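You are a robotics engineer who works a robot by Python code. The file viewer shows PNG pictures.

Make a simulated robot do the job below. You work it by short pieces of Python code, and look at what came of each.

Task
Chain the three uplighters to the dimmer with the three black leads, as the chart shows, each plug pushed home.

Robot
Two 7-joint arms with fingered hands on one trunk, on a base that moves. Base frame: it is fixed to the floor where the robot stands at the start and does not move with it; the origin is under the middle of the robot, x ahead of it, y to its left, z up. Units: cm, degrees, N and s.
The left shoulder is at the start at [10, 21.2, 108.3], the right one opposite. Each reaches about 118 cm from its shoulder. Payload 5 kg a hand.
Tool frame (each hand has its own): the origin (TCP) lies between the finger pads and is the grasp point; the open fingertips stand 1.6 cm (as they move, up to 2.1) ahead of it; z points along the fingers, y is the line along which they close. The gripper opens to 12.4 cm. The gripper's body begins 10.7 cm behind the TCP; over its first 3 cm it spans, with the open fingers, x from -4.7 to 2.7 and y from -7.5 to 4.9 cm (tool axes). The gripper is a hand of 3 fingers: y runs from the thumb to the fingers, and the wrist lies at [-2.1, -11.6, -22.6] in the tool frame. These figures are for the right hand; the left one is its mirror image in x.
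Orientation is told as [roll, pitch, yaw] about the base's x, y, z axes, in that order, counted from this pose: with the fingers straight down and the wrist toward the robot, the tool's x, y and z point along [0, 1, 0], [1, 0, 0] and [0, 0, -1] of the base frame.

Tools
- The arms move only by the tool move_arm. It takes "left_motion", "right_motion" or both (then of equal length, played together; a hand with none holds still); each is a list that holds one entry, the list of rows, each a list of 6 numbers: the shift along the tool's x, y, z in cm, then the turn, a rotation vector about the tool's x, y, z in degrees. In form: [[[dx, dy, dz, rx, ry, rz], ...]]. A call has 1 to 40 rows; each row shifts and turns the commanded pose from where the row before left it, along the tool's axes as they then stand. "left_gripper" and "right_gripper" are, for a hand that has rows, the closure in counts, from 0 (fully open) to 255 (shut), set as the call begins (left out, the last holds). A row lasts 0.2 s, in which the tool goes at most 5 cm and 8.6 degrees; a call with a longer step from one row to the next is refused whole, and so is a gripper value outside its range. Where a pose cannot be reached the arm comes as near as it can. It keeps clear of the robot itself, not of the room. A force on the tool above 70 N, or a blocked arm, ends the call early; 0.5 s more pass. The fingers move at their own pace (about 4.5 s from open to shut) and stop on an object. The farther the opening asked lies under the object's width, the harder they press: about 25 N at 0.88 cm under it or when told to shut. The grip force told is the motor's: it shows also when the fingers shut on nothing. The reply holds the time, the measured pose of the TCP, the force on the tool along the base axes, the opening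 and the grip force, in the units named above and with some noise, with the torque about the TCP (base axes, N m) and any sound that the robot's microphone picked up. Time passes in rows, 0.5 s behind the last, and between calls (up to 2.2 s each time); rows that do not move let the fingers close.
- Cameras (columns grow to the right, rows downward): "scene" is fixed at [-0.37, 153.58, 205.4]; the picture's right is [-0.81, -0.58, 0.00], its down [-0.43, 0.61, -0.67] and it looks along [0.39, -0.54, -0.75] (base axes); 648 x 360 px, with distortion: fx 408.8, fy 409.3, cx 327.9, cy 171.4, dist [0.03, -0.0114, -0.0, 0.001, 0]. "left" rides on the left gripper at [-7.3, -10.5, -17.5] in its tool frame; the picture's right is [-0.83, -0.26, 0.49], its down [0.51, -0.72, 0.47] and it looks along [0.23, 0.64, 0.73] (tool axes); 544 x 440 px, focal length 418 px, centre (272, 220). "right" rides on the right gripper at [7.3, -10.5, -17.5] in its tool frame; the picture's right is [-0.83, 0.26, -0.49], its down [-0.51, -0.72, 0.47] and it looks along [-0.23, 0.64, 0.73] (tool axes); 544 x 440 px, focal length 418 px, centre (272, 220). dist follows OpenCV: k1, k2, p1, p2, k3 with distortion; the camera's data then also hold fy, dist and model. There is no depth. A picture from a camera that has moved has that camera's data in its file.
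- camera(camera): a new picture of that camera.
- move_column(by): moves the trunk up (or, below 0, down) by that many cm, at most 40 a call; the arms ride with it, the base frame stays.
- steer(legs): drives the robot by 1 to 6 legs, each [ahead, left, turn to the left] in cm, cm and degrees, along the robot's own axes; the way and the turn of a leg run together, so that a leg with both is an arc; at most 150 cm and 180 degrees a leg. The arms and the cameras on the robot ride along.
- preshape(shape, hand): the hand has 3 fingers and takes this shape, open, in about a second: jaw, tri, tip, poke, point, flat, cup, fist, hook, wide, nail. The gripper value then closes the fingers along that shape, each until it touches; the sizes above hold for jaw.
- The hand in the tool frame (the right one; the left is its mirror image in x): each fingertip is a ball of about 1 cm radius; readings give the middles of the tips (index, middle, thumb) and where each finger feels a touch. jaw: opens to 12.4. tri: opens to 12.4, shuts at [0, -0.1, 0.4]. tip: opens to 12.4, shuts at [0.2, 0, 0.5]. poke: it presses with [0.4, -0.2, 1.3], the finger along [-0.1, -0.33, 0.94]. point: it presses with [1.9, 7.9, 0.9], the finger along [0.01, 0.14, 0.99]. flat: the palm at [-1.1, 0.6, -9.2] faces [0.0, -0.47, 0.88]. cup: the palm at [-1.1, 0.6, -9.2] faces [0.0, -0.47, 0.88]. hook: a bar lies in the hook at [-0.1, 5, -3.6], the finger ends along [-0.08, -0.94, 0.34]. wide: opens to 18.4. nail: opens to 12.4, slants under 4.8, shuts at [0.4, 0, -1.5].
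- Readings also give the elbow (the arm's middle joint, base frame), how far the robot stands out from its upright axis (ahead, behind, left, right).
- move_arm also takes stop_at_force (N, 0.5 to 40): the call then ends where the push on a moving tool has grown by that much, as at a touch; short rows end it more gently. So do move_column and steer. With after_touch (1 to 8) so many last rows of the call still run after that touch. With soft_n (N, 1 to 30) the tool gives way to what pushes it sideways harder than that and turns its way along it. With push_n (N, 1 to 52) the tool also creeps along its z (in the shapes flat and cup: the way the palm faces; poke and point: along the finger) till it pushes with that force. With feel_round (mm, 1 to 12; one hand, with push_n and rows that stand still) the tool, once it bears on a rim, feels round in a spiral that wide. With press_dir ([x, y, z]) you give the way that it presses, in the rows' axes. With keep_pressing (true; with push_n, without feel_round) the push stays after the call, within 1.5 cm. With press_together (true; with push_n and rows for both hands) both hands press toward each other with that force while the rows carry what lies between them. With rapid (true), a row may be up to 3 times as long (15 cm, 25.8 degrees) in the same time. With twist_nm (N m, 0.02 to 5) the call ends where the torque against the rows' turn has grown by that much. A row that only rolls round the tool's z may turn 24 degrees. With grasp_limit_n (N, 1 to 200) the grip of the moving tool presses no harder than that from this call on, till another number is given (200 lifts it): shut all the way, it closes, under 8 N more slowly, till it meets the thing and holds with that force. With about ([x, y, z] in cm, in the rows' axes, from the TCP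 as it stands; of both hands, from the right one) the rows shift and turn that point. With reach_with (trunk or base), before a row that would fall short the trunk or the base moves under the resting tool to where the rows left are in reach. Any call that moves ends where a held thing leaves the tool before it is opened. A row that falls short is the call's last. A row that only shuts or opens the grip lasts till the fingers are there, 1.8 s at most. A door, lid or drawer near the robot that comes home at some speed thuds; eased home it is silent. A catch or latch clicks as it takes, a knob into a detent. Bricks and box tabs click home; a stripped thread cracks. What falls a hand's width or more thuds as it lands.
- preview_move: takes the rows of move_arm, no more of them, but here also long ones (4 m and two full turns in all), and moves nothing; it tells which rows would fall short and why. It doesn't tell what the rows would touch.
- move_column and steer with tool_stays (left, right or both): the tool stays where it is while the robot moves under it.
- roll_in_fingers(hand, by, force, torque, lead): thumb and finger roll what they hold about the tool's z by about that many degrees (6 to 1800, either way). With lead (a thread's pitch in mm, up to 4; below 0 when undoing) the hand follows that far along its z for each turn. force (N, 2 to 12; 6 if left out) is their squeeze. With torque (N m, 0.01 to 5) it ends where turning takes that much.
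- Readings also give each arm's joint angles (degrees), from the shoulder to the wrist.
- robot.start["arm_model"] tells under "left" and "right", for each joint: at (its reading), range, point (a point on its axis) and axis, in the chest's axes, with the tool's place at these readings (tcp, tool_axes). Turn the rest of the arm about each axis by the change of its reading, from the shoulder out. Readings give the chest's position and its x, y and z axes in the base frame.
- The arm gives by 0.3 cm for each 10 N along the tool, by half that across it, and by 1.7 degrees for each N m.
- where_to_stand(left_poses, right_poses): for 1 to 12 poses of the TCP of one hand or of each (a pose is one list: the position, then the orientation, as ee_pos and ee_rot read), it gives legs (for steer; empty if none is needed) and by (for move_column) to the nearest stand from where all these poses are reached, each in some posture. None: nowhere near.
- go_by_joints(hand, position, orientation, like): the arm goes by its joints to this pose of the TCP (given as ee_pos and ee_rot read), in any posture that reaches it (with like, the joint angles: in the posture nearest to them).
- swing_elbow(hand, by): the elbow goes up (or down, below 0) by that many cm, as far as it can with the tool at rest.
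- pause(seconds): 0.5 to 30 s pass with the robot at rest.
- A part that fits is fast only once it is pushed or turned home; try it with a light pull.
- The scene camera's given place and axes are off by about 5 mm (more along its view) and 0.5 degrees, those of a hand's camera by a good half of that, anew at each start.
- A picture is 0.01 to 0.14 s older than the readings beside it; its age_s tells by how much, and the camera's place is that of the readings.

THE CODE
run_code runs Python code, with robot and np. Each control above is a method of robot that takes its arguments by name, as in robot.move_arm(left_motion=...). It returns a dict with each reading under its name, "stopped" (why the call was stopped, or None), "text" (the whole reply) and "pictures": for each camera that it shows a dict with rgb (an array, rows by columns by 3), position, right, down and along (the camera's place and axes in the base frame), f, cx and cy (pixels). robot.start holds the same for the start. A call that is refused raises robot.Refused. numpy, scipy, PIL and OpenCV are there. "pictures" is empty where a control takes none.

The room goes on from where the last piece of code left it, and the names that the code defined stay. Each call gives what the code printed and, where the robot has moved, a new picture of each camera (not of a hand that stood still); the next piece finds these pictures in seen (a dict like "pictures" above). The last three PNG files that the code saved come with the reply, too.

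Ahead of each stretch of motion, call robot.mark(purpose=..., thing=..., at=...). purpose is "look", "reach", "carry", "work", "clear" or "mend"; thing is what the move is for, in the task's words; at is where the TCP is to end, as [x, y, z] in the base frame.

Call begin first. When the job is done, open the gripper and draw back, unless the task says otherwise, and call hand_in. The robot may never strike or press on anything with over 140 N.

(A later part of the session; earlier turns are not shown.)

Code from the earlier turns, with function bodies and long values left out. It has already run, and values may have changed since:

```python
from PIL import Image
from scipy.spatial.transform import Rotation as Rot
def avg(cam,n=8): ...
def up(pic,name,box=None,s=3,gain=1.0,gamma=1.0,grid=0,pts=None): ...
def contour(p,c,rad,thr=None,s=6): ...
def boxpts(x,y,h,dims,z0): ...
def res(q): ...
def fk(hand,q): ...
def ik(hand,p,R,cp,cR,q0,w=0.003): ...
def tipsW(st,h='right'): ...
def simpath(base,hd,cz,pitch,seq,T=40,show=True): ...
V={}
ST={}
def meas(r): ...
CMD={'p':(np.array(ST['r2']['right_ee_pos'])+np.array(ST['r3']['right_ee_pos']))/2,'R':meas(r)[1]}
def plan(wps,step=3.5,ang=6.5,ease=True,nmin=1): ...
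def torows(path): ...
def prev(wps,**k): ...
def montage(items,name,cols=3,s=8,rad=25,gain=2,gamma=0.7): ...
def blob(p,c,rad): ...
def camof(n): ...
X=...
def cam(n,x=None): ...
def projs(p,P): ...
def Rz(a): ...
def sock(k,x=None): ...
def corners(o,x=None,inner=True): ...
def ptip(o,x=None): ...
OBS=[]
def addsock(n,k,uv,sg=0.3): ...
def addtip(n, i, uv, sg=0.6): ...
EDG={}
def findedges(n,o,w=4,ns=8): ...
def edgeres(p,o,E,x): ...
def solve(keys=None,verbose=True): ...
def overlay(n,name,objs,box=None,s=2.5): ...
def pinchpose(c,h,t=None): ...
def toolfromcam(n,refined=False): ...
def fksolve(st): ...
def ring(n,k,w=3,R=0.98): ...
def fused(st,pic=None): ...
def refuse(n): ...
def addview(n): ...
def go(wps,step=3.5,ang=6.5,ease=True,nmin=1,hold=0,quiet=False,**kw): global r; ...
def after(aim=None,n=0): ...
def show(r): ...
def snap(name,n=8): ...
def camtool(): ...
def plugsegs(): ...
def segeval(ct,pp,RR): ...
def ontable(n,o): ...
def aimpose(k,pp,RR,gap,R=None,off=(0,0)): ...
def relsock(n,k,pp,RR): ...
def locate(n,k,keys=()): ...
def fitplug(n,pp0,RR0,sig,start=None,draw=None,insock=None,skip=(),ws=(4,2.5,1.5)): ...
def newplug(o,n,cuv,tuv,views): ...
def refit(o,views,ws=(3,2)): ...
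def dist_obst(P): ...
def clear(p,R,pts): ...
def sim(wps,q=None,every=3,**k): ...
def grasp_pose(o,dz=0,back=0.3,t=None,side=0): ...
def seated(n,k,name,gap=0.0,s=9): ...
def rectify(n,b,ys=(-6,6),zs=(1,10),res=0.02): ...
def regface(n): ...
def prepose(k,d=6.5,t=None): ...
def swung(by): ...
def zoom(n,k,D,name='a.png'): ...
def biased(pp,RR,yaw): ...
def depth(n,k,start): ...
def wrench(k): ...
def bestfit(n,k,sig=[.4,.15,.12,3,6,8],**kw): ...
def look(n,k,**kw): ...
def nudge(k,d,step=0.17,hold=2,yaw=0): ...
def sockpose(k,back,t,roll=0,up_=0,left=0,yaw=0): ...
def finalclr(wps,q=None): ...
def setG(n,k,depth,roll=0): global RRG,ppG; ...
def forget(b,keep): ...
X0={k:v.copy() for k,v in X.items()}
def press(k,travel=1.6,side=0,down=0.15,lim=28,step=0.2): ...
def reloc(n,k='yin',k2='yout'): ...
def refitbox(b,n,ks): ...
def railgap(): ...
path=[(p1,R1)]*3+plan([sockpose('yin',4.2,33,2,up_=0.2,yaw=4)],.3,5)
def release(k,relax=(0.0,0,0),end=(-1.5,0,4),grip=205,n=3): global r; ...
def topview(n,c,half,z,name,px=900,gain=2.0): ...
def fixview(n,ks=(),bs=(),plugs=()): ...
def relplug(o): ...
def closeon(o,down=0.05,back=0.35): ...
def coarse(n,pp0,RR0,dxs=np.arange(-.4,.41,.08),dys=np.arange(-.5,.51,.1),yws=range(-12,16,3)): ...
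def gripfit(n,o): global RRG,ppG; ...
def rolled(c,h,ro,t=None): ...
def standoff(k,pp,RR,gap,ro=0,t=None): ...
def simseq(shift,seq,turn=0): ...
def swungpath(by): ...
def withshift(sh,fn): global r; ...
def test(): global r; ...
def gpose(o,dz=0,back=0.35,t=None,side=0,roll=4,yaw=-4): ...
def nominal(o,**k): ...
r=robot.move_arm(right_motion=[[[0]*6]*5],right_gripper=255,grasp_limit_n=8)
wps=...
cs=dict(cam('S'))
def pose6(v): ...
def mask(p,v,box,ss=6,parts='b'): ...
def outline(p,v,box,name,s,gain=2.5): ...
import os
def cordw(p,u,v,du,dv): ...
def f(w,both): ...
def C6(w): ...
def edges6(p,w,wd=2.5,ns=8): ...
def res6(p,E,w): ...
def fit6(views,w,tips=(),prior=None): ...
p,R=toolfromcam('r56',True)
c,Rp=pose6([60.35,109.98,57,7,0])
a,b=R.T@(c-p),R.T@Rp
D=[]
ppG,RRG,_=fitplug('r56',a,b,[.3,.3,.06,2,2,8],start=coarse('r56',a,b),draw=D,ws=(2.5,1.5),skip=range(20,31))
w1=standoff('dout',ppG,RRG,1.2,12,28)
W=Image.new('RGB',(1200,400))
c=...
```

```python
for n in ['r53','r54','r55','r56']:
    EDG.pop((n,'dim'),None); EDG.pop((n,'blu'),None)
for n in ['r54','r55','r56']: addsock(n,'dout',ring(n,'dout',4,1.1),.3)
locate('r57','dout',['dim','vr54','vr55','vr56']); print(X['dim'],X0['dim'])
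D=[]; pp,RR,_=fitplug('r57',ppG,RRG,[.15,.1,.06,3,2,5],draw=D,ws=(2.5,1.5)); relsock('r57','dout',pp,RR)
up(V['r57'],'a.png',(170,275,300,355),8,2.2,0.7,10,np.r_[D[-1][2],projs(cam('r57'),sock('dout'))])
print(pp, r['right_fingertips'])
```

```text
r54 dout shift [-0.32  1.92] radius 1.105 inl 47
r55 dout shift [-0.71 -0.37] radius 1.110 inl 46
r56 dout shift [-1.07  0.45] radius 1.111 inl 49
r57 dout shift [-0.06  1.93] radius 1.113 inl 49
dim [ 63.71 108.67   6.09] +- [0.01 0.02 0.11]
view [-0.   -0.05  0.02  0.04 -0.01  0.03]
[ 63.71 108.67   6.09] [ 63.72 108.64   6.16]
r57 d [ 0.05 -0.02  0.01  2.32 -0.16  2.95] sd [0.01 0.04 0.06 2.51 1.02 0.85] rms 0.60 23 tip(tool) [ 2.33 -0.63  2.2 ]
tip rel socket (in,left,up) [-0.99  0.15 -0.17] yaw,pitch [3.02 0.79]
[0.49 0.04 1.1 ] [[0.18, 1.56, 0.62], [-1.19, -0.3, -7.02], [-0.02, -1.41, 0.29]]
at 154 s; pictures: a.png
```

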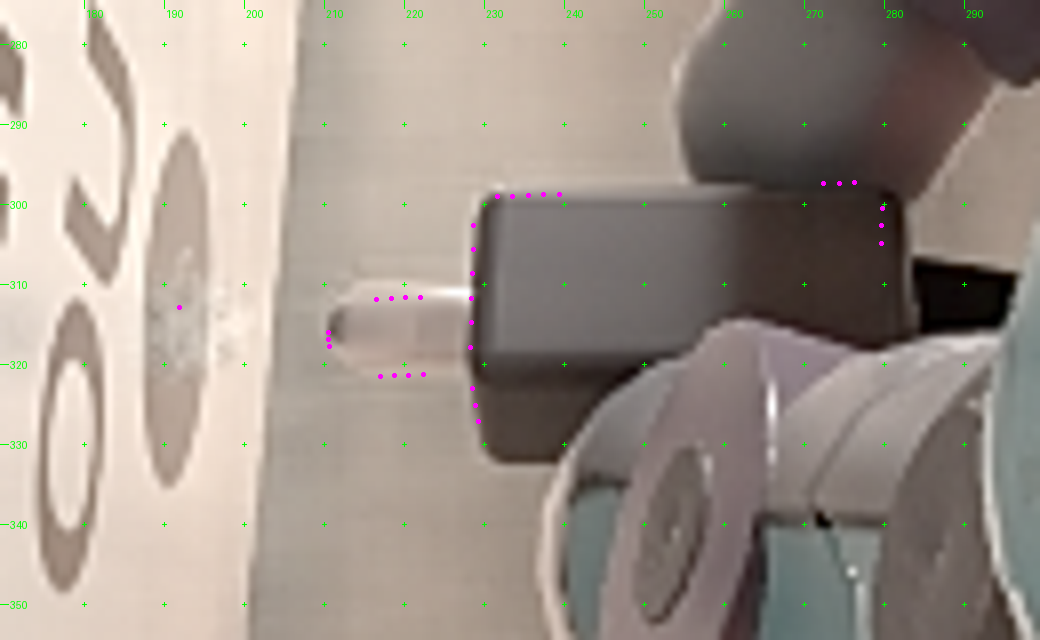

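```python
print([(n,ST[n]['t'],ST[n].get('right_gripper_width'),ST[n].get('right_touch')) for n in ST if n[0]=='r' and ST[n].get('right_grasp_force',0)>3][:14])
relsock('r57','dout',ppG,RRG)
S4=avg('scene',16); cs['rgb']=S4['rgb']; p,R=toolfromcam('r57',True)
up(cs,'b.png',(225,215,285,265),16,2.2,0.75,0,projs(cs,np.array([sock('dout'),p+R@ppG])))
ns=[n for n in ST if n[0]=='r' and ST[n].get('right_grasp_force',0)>3][:12]
W=Image.new('RGB',(1200,840))
for i,n in enumerate(ns[:8]+['r57']):
    up(V[n],'t.png',(200,280,300,350),4,2.5,0.7,10); W.paste(Image.open('t.png'),(400*(i%3),280*(i//3)))
os.remove('t.png'); W.save('a.png'); print(ns[:8])
```

```text
[('r7', 25.3, 1.18, [[0.14, 0.86, 0.39], None, [0.13, -0.61, 0.37]]), ('r8', 27.5, 1.08, [[0.26, 0.68, 0.49], None, [0.1, -0.68, 0.42]]), ('r9', 31.6, 0.98, [[0.34, 0.69, 0.57], None, [0.16, -0.68, 0.41]]), ('r10', 34.0, 1.02, [[0.18, 0.64, 0.49], None, [0.19, -0.7, 0.37]]), ('r11', 36.6, 0.93, [[0.29, 0.77, 0.53], None, [-0.03, -0.6, 0.43]]), ('r12', 38.9, 0.93, [[0.38, 0.78, 0.5], None, [0.07, -0.61, 0.31]]), ('r13', 40.0, 0.92, [[0.44, 0.76, 0.48], None, [0.13, -0.61, 0.36]]), ('r14', 40.9, 0.91, [[0.45, 0.64, 0.5], None, [0.2, -0.63, 0.45]]), ('r19', 53.8, 0.97, [[0.18, 0.76, 0.47], None, [-0.07, -0.8, 0.59]]), ('r20', 58.2, 1.07, [[0.25, 0.78, 0.5], None, [0.19, -0.58, 0.38]]), ('r21', 60.7, 0.96, [[0.23, 0.83, 0.52], None, [0.19, -0.65, 0.48]]), ('r22', 63.1, 0.98, [[0.47, 0.96, 0.56], None, [-0.22, -0.42, 0.2]]), ('r23', 64.8, 0.98, [[0.25, 1.0, 0.53], None, [-0.28, -0.17, 0.2]]), ('r24', 66.4, 0.87, [[0.2, 0.89, 0.52], None, [-0.19, -0.42, 0.18]])]
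tip rel socket (in,left,up) [-1.04  0.03 -0.21] yaw,pitch [0.15 0.11]
['r7', 'r8', 'r9', 'r10', 'r11', 'r12', 'r13', 'r14']
at 154 s; pictures: b.png, a.png
```

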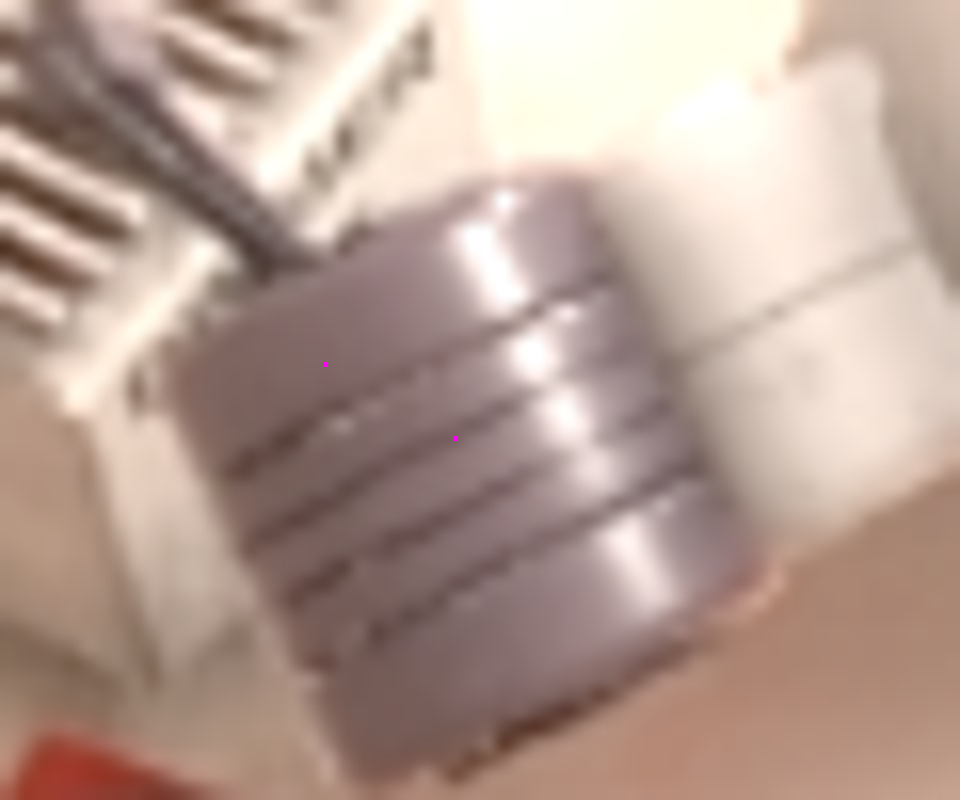

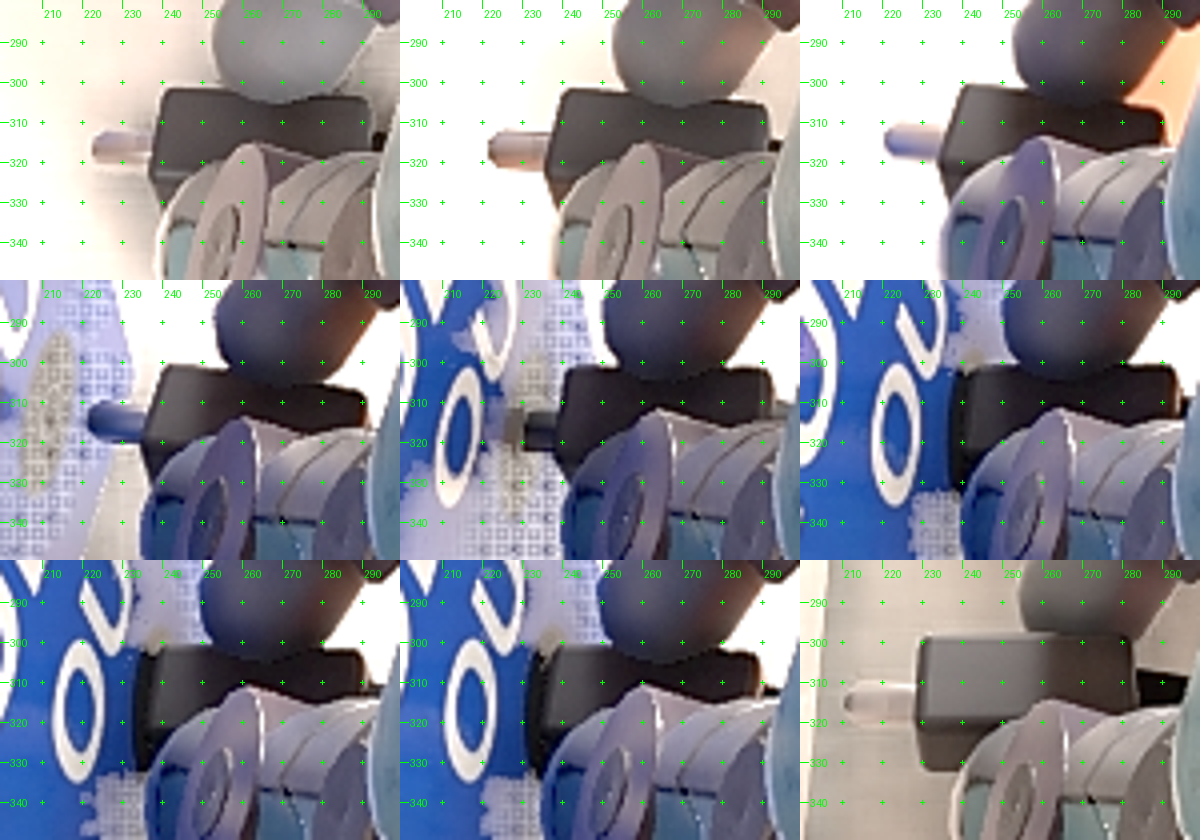

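```python
ct=camtool(); ray=(ct['position']-ppG)/np.linalg.norm(ct['position']-ppG); pp,RR=ppG+0.07*ray+RRG@[0.03,0.02,0],RRG
w1=aimpose('dout',pp,RR,0.1)
robot.mark(purpose='work',thing='push the plug into the dimmer OUT',at=[float(x) for x in aimpose('dout',pp,RR,-0.8)[0]])
go([aimpose('dout',pp,RR,0.6),w1],step=0.3,ease=False)
def chk(n,k):
    snap(n); locate(n,k); relsock(n,k,pp,RR); wrench(k)
    up(V[n],'a.png',(170,275,300,355),8,2.2,0.7,10,np.r_[segeval(camtool(),pp,RR)[:,:2],projs(cam(n),sock(k))])
chk('r58','dout')
```

```text
stopped None
t 155.1
right_ee_pos [60.48, 108.57, 89.7]
right_ee_rot [27.8, 12.5, -98.4]
right_ft_force [-0.5, 0.1, 0.3]
right_wrist_torque [-0.02, 0.01, 0.02]
right_gripper_width 0.88
right_grasp_force 4.9
right_fingertips [[0.27, 1.53, 0.62], [-1.17, -0.4, -6.75], [-0.02, -1.41, 0.29]]
right_touch [[0.1, 0.96, 0.51], None, [0.23, -0.68, 0.51]]
right_joint angles [91.4, 9.6, -83.2, 87.6, 38.2, -111.0, 171.7]
right_elbow [29.0, 77.78, 110.55]
chest position [-12.54, 110.42, 128.91]
pos [ 60.41 108.57  89.67] meas-aim [-0.    0.16  0.06] [ 0.01 -0.14  0.19] rows 4
r58 dout shift [0.46 1.84] radius 1.117 inl 45
view [-0.02 -0.06  0.03  0.05 -0.01  0.03]
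tip rel socket (in,left,up) [-0.05  0.08  0.08] yaw,pitch [0.17 0.16]
F [-0.49  0.15  0.3 ] M about socket [-0.02  0.02  0.02] pinch rel [-2.78  0.06  0.47]
at 155 s; pictures: scene, right, a.png
```

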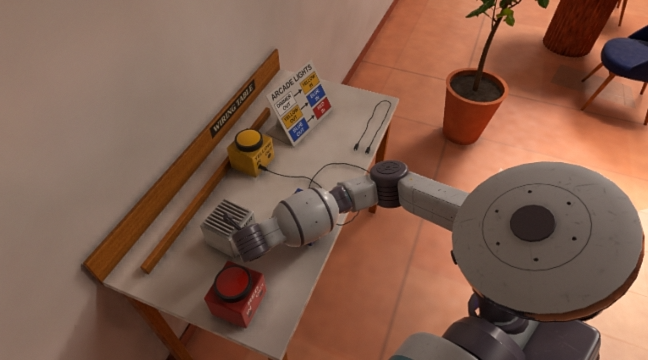

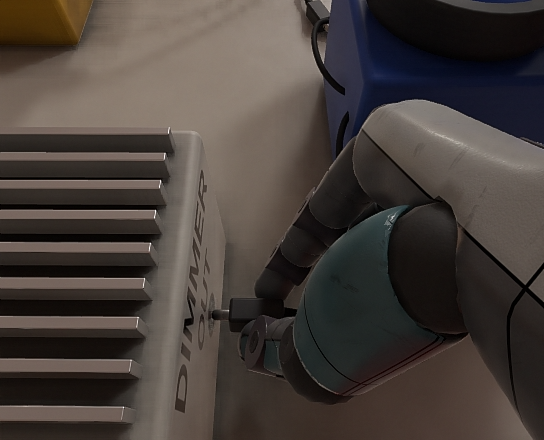

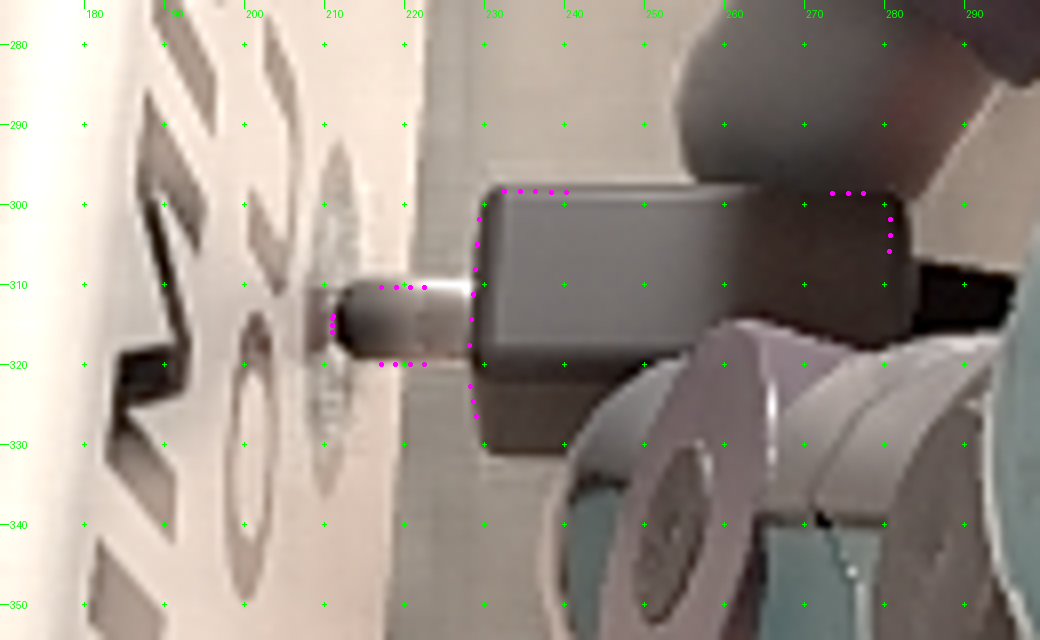

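```python
nudge('dout',[0.6,-0.03,-0.08],step=0.2)
chk('r59','dout')
```

```text
stopped None
t 156.5
right_ee_pos [60.78, 108.43, 89.59]
right_ee_rot [27.8, 12.5, -98.4]
right_ft_force [-3.6, -0.4, 0.5]
right_mean force [-3.22, -0.18, 0.63]
right_wrist_torque [0.01, -0.02, 0.03]
right_gripper_width 0.91
right_grasp_force 10.3
right_fingertips [[0.29, 1.61, 0.52], [-1.25, -0.3, -7.08], [0.02, -1.29, 0.26]]
right_touch [[0.13, 0.89, 0.5], None, [0.24, -0.59, 0.42]]
right_joint angles [91.4, 9.4, -83.1, 86.8, 38.1, -110.7, 171.3]
right_elbow [29.52, 77.98, 110.6]
chest position [-12.58, 110.43, 128.91]
pos [ 60.75 108.48  89.54] meas-aim [-0.3  -0.04 -0.06] [ 0.03  0.02 -0.05] rows 6
F [-3.22  0.16  0.63] M about socket [ 0.01 -0.02  0.03] pinch rel [-2.48  0.03  0.33]
r59 dout shift [1.16 0.63] radius 1.115 inl 39
view [-0.05 -0.02 -0.    0.02 -0.04  0.04]
tip rel socket (in,left,up) [ 0.31  0.02 -0.04] yaw,pitch [0.11 0.2 ]
F [-3.22  0.16  0.63] M about socket [ 0.01 -0.02  0.03] pinch rel [-2.42 -0.    0.35]
at 157 s; pictures: scene, right, a.png
```

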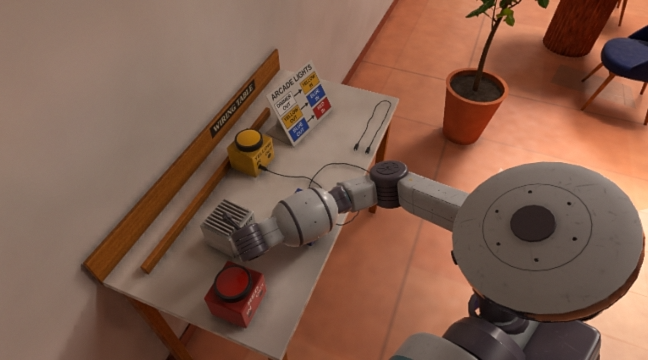

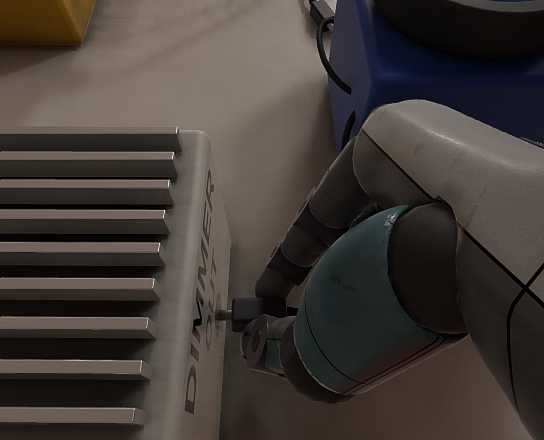

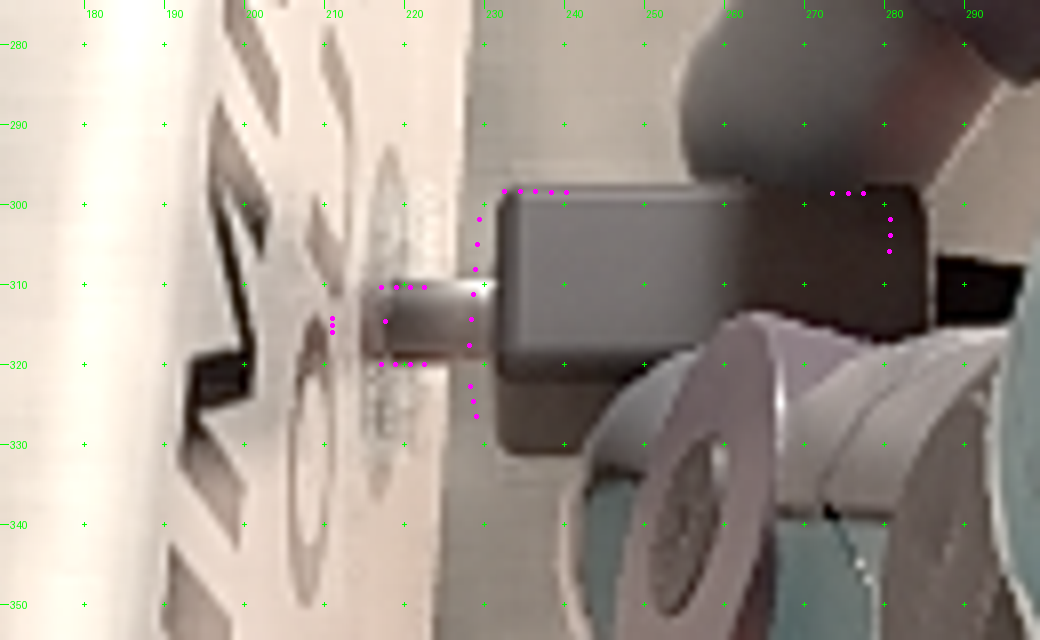

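```python
nudge('dout',[0.6,0.04,-0.03],step=0.2)
chk('r60','dout')
```

```text
stopped None
t 157.9
right_ee_pos [61.14, 108.42, 89.68]
right_ee_rot [27.7, 12.4, -98.4]
right_ft_force [-9.4, 0.5, 0.5]
right_mean force [-9.1, -0.42, 0.76]
right_wrist_torque [0.01, 0.04, 0.05]
right_gripper_width 0.96
right_grasp_force 9.9
right_fingertips [[0.23, 1.62, 0.49], [-1.25, -0.3, -7.08], [-0.24, -1.32, 0.22]]
right_touch [[0.15, 0.82, 0.36], None, [0.04, -0.54, 0.34]]
right_joint angles [91.6, 9.0, -83.0, 85.9, 38.1, -110.4, 170.7]
right_elbow [29.47, 78.56, 110.53]
chest position [-12.73, 110.41, 128.88]
pos [ 61.12 108.57  89.66] meas-aim [-0.28  0.    0.14] [-0.04  0.18  0.11] rows 6
F [-9.09  0.55  0.76] M about socket [ 0.01 -0.01  0.05] pinch rel [-2.1   0.07  0.46]
r60 dout shift [-2.1   2.09] radius 1.115 inl 14
view [ 0.07 -0.06  0.06  0.06  0.05 -0.02]
tip rel socket (in,left,up) [ 0.53 -0.01  0.04] yaw,pitch [ 0.21 -0.04]
F [-9.09  0.55  0.76] M about socket [ 0.01 -0.01  0.04] pinch rel [-2.2  -0.03  0.44]
at 158 s; pictures: scene, right, a.png
```

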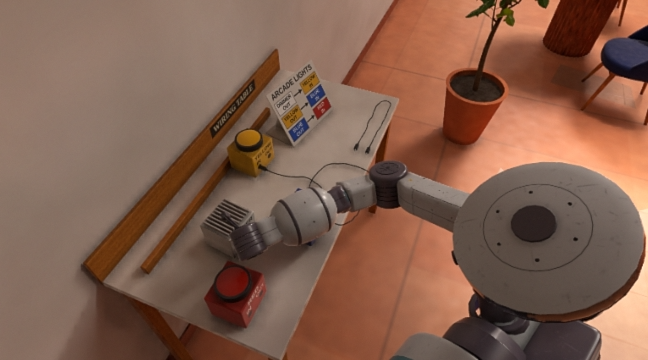

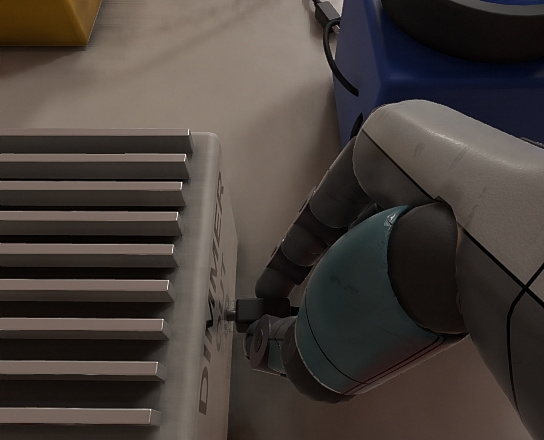

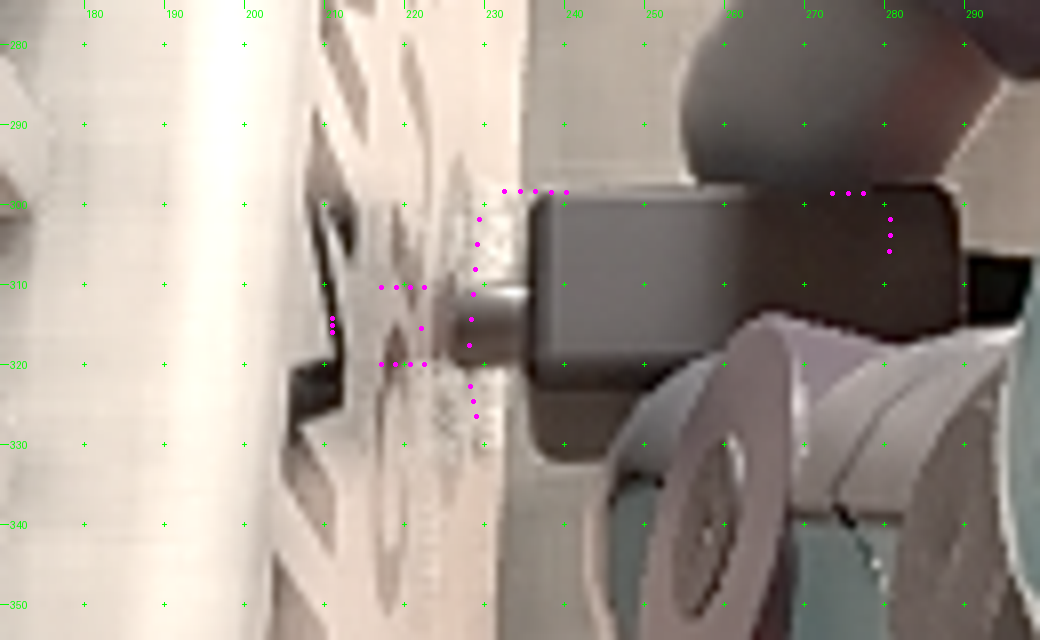

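```python
OBS[:]=[o for o in OBS if o[0]!='r60']; X['vr60']=np.zeros(6); CMD['p'],CMD['R']=toolfromcam('r60',True)
B=Rz(X['dim'][2]); go([(CMD['p']+B@[0.85,0.03,-0.1],CMD['R'])],step=0.2,ease=False,hold=2,right_gripper=255,grasp_limit_n=14); wrench('dout')
snap('r61'); up(V['r61'],'a.png',(170,275,300,355),8,2.2,0.7,10,projs(cam('r61'),sock('dout')))
```

```text
stopped None
t 159.4
right_ee_pos [61.67, 108.63, 89.72]
right_ee_rot [27.6, 12.2, -98.4]
right_ft_force [-15.1, 0.1, 2.2]
right_mean force [-14.52, 0.09, 2.37]
right_wrist_torque [-0.03, 0.04, -0.01]
right_gripper_width 0.95
right_grasp_force 14.4
right_fingertips [[0.35, 1.66, 0.66], [-1.25, -0.3, -7.08], [-0.17, -1.25, 0.31]]
right_touch [[0.1, 1.04, 0.51], None, [0.02, -0.5, 0.34]]
right_joint angles [91.7, 8.5, -82.8, 84.6, 38.0, -110.0, 170.0]
right_elbow [29.14, 78.89, 110.9]
chest position [-12.7, 110.33, 128.79]
heard snap
pos [ 61.74 108.67  89.65] meas-aim [-0.22 -0.02  0.09] [-0.11  0.06 -0.01] rows 7
F [-14.43   1.63   2.37] M about socket [-0.03 -0.02 -0.01] pinch rel [-1.47  0.11  0.44]
at 159 s; pictures: scene, right, a.png
```

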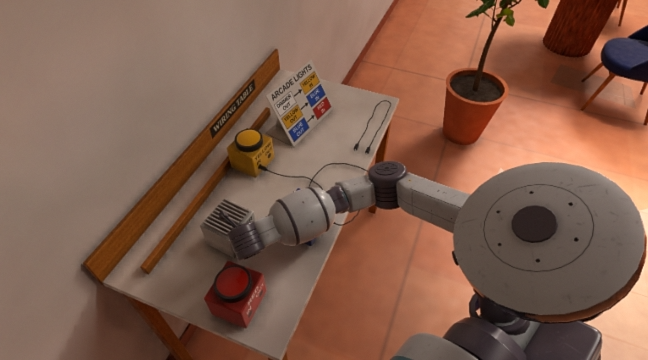

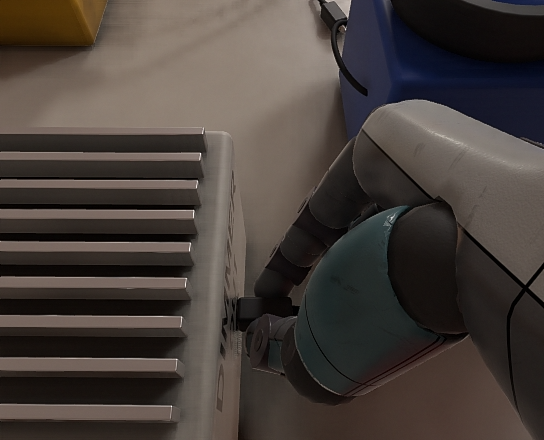

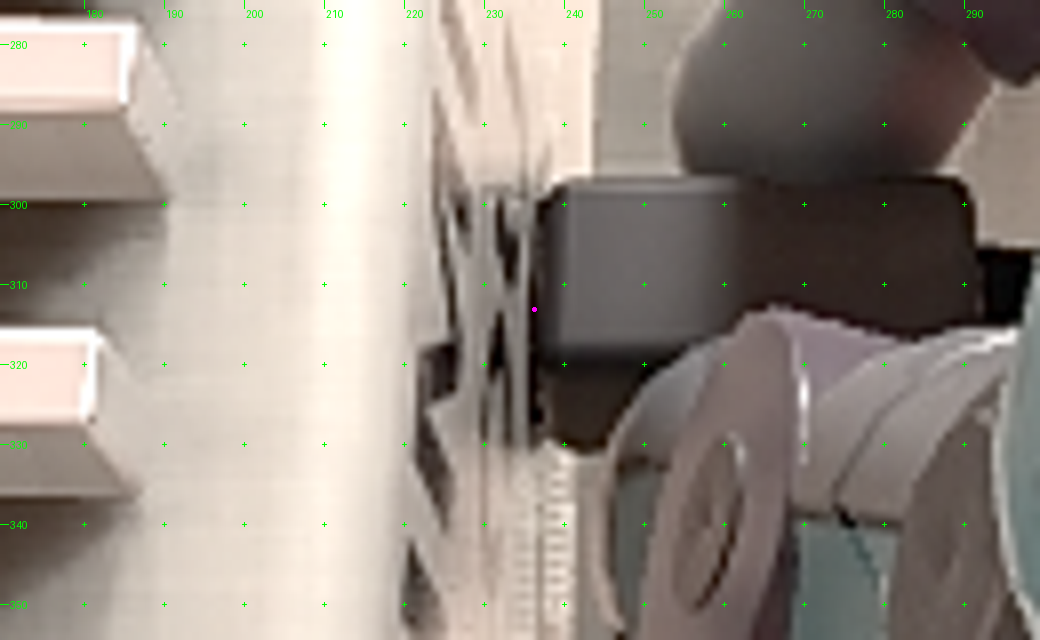

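```python
robot.mark(purpose='work',thing='light pull on the plug in the dimmer OUT',at=[float(x) for x in CMD['p']+B@[-1,0,0]])
nudge('dout',[-1.05,0.03,0.05],step=0.3)
snap('r62'); up(V['r62'],'a.png',(170,275,300,355),8,2.2,0.7,10,projs(cam('r62'),sock('dout')))
```

```text
stopped None
t 160.7
right_ee_pos [61.33, 108.59, 89.52]
right_ee_rot [27.7, 12.4, -98.2]
right_ft_force [1.8, 0.5, 3.1]
right_mean force [1.93, 0.6, 3.29]
right_wrist_torque [-0.01, -0.03, 0.12]
right_gripper_width 0.88
right_grasp_force 13.7
right_fingertips [[0.41, 1.53, 0.54], [-1.25, -0.3, -7.08], [0.14, -1.4, 0.26]]
right_touch [[0.28, 0.86, 0.41], None, [0.26, -0.64, 0.38]]
right_joint angles [91.3, 9.0, -82.8, 85.8, 37.5, -110.3, 170.5]
right_elbow [29.27, 78.2, 110.63]
chest position [-12.59, 110.38, 128.79]
pos [ 61.32 108.59  89.47] meas-aim [ 0.62  0.   -0.23] [ 0.12 -0.24  0.13] rows 6
F [1.98 0.39 3.29] M about socket [-0.01  0.06  0.11] pinch rel [-1.9   0.07  0.26]
at 161 s; pictures: scene, right, a.png
```

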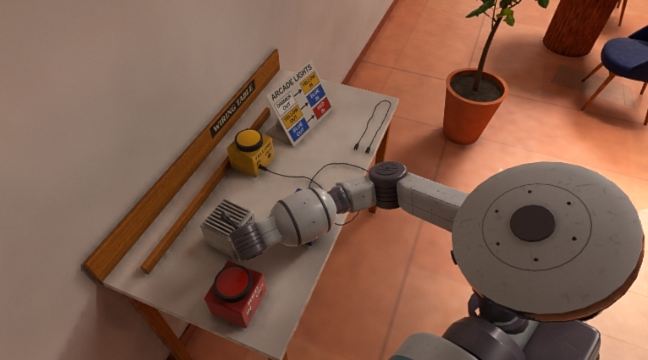

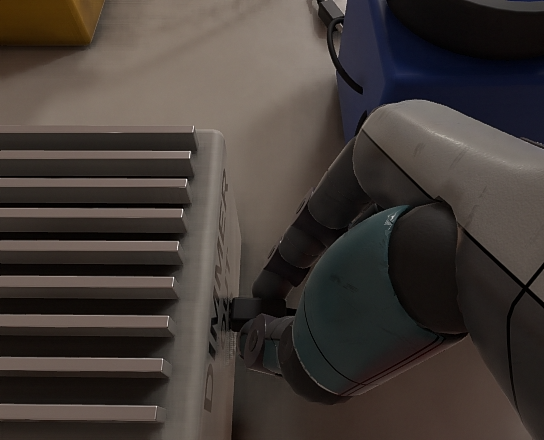

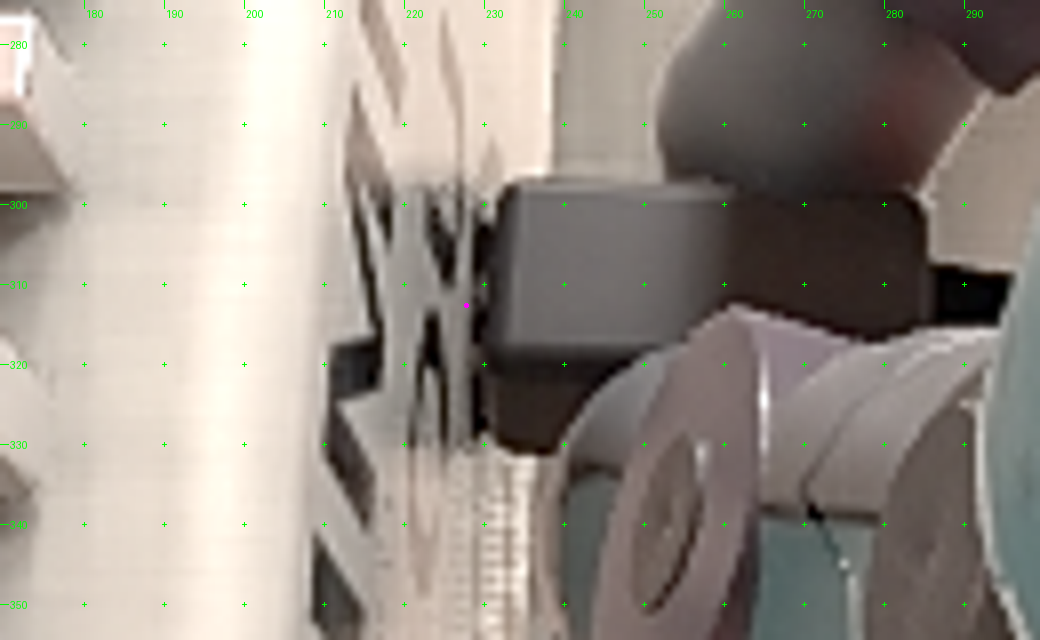

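```python
newplug('B1n','r53',(336,51),(342,64),['r53']); overlay('r53','b.png',['B1n'],(300,10,380,90),8)
p,R=CMD['p'].copy(),CMD['R'].copy()
wps=[(p+[-0.3,0,3.0],R),rolled([60,106.5,102.5],20,8,25)]
sim(wps)
robot.mark(purpose='clear',thing='plug in the dimmer OUT',at=[float(x) for x in wps[-1][0]])
path=[(p+B@[0.1,0,0.1],R)]*3+plan(wps)
r=robot.move_arm(right_motion=[torows(path)],right_gripper=200,grasp_limit_n=200); after(path[-1],len(path))
snap('r63'); S5=avg('scene',10); cs['rgb']=S5['rgb']; up(cs,'a.png',(190,110,400,290),5,2.0,0.75,0)
seated('r63','dout','c.png',0.13)
```

```text
Traceback (most recent call last):
  File "code111", line 1, in <module>
    newplug('B1n','r53',(336,51),(342,64),['r53']); overlay('r53','b.png',['B1n'],(300,10,380,90),8)
    ~~~~~~~^^^^^^^^^^^^^^^^^^^^^^^^^^^^^^^^^^^^^^^
  File "code31", line 3, in newplug
    c=onz(cam(n),*cuv,X['zt'][0]+.66); t=onz(cam(n),*tuv,X['zt'][0]+.66)
  File "code2", line 27, in onz
    o,d=ray(p,u,v); return o+d*(z-o[2])/d[2]
        ~~~^^^^^^^
TypeError: 'numpy.ndarray' object is not callable
at 161 s; pictures: none, as the robot has not moved
```

```python
import linecache,ast
src=''.join(linecache.getlines('code2')); 
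for nd in ast.parse(src).body:
    if isinstance(nd,ast.FunctionDef) and nd.name=='ray': seg=ast.get_source_segment(src,nd); print(seg); exec(seg,globals())
names={}
for i in range(1,112):
    s_=''.join(linecache.getlines('code%d'%i))
    if s_:
        try:
            for nd in ast.parse(s_).body:
                if isinstance(nd,ast.FunctionDef): names.setdefault(nd.name,[]).append(i)
        except Exception: pass
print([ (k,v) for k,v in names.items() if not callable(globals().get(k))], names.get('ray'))
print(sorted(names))
```

```text
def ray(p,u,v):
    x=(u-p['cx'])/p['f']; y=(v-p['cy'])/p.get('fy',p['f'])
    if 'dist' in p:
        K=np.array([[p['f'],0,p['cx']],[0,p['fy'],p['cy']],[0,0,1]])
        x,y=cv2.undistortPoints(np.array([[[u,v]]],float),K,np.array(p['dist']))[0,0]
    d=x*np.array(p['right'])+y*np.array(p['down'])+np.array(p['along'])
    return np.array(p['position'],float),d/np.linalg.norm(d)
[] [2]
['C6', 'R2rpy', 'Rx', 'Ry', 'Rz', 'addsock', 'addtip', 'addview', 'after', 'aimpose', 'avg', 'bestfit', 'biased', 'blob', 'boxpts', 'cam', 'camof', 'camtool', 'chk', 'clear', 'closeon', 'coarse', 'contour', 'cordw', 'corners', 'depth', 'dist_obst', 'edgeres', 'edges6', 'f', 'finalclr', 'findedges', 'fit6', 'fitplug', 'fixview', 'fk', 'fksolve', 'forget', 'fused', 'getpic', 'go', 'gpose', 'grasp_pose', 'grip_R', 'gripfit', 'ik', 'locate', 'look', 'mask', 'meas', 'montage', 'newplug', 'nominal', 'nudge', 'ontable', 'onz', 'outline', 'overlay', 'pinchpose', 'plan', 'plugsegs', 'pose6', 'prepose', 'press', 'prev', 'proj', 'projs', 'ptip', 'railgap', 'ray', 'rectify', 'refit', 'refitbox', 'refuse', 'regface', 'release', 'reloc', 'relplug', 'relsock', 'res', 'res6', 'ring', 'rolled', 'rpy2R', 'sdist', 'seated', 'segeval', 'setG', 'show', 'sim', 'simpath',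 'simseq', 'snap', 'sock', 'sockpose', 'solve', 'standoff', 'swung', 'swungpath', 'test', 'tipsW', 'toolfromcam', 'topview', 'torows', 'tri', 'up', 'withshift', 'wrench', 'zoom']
at 161 s; pictures: none, as the robot has not moved
```

```python
newplug('B1n','r53',(336,51),(342,64),['r53']); overlay('r53','b.png',['B1n'],(300,10,380,90),8)
p,R=CMD['p'].copy(),CMD['R'].copy()
wps=[(p+[-0.3,0,3.0],R),rolled([60,106.5,102.5],20,8,25)]
sim(wps)
robot.mark(purpose='clear',thing='plug in the dimmer OUT',at=[float(x) for x in wps[-1][0]])
path=[(p+B@[0.1,0,0.1],R)]*3+plan(wps)
r=robot.move_arm(right_motion=[torows(path)],right_gripper=200,grasp_limit_n=200); after(path[-1],len(path))
snap('r63'); S5=avg('scene',10); cs['rgb']=S5['rgb']; up(cs,'a.png',(190,110,400,290),5,2.0,0.75,0)
seated('r63','dout','c.png',0.13)
```

```text
B1n [ 59.55  79.84 120.96] inl 18 23
0 [ 61. 109.  91.] [  92.    9.  -82.   87.   38. -111.  170.] e0.0 elb [ 29.  78. 111.] clr 4.5 hand dim | fing 0.6 2 dim
3 [ 60. 108.  98.] [  98.   13.  -82.   95.   42. -112.  159.] e0.0 elb [ 30.  75. 116.] clr 10.5 hand dim | fing 2.0 1 dim
6 [ 60. 106. 103.] [ 102.   18.  -81.  100.   44. -109.  148.] e0.0 elb [ 29.  71. 119.] clr 12.7 hand blu | fing 5.1 1 dim
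stopped None
t 163.2
right_ee_pos [59.67, 106.54, 102.98]
right_ee_rot [24.2, 8.1, -74.3]
right_ft_force [-0.8, 0.4, -0.7]
right_wrist_torque [0.03, 0.01, -0.03]
right_gripper_width 2.72
right_grasp_force 0.1
right_fingertips [[0.14, 2.26, 0.51], [-1.14, -0.55, -5.69], [0.1, -2.38, 0.41]]
right_joint angles [102.0, 17.5, -81.4, 99.8, 44.8, -108.9, 147.9]
right_elbow [29.66, 71.11, 119.23]
chest position [-12.59, 110.35, 128.8]
pos [ 59.63 106.54 102.86] meas-aim [0.05 0.15 0.06] [ 0.14  0.22 -0.14] rows 10
at 163 s; pictures: scene, right, b.png, a.png, c.png
```

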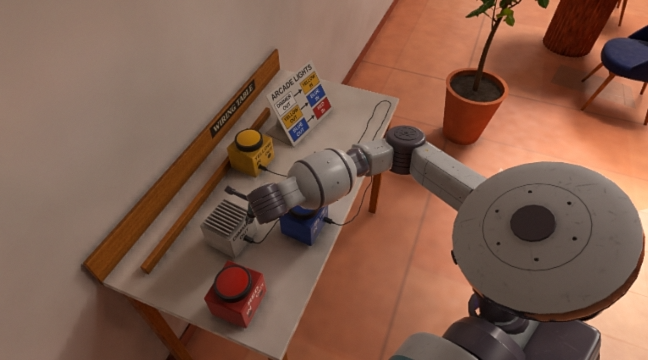

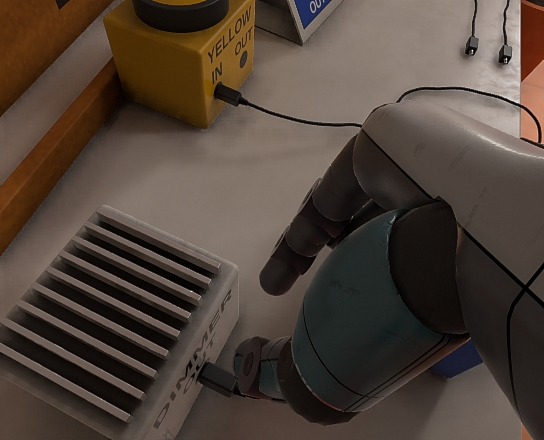

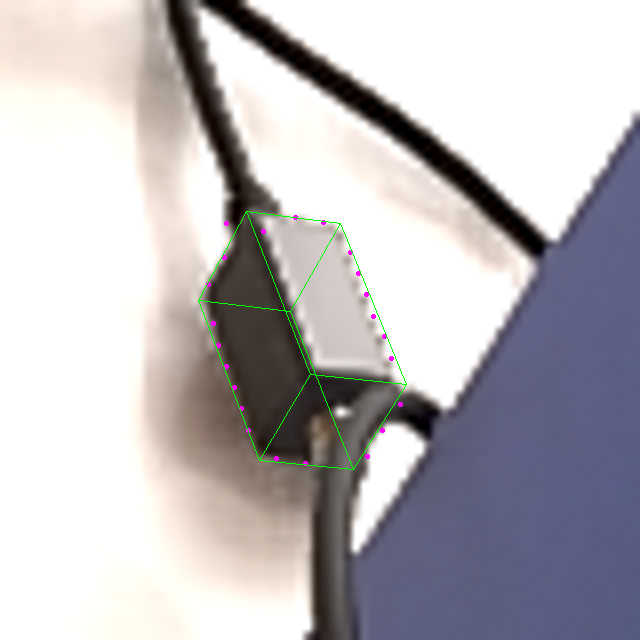

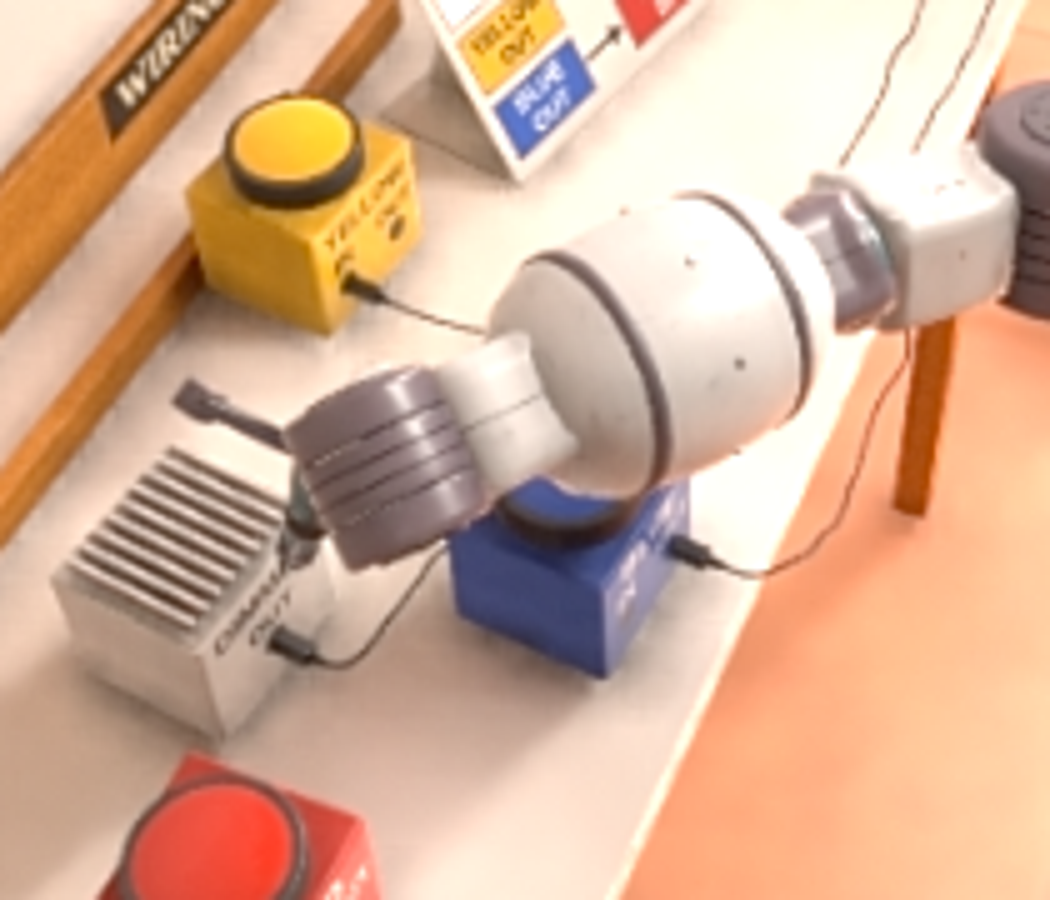

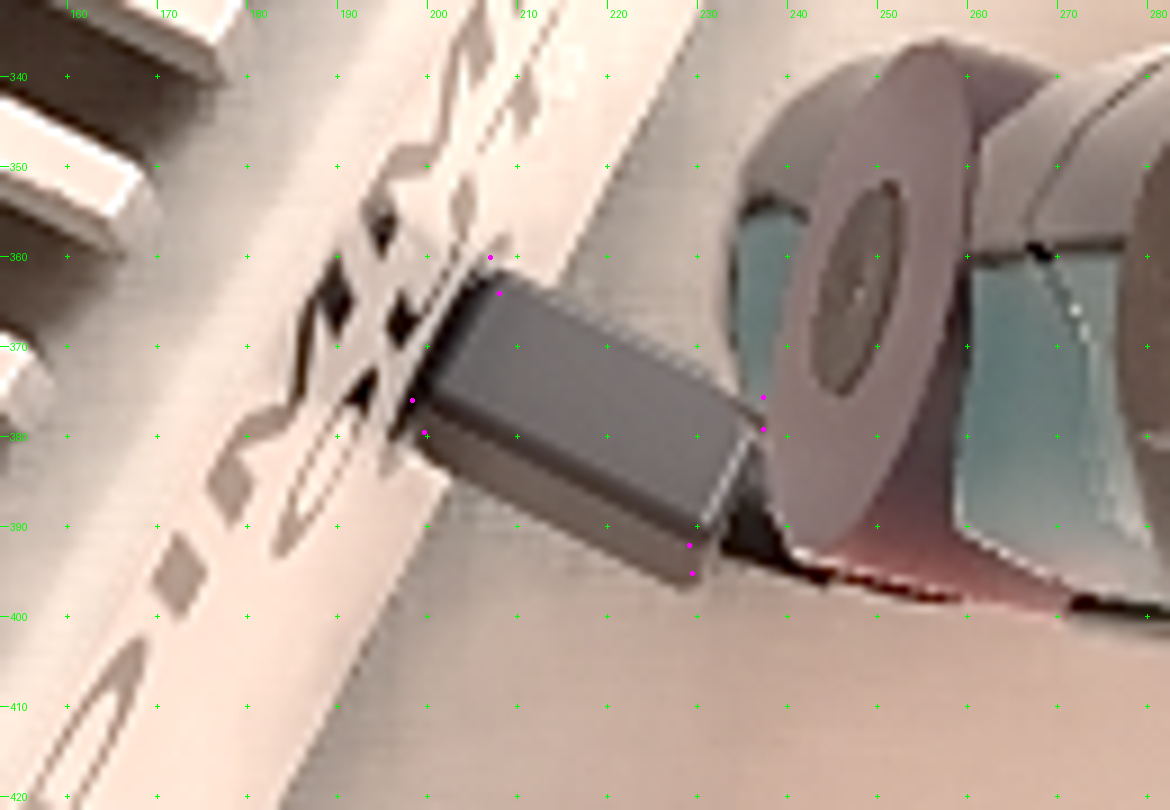

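```python
cs['rgb']=S4['rgb']; up(cs,'a.png',(255,140,395,235),8,1.5,0.9,10,projs(cs,corners('B1n',inner=False)[0]))
up(V['r63'],'b.png',(300,20,544,180),4.5,1.8,0.8,20)
up(V['r53'],'c.png',(295,0,380,75),12,1.3,0.6,10)
```

```text
at 163 s; pictures: a.png, b.png, c.png
```

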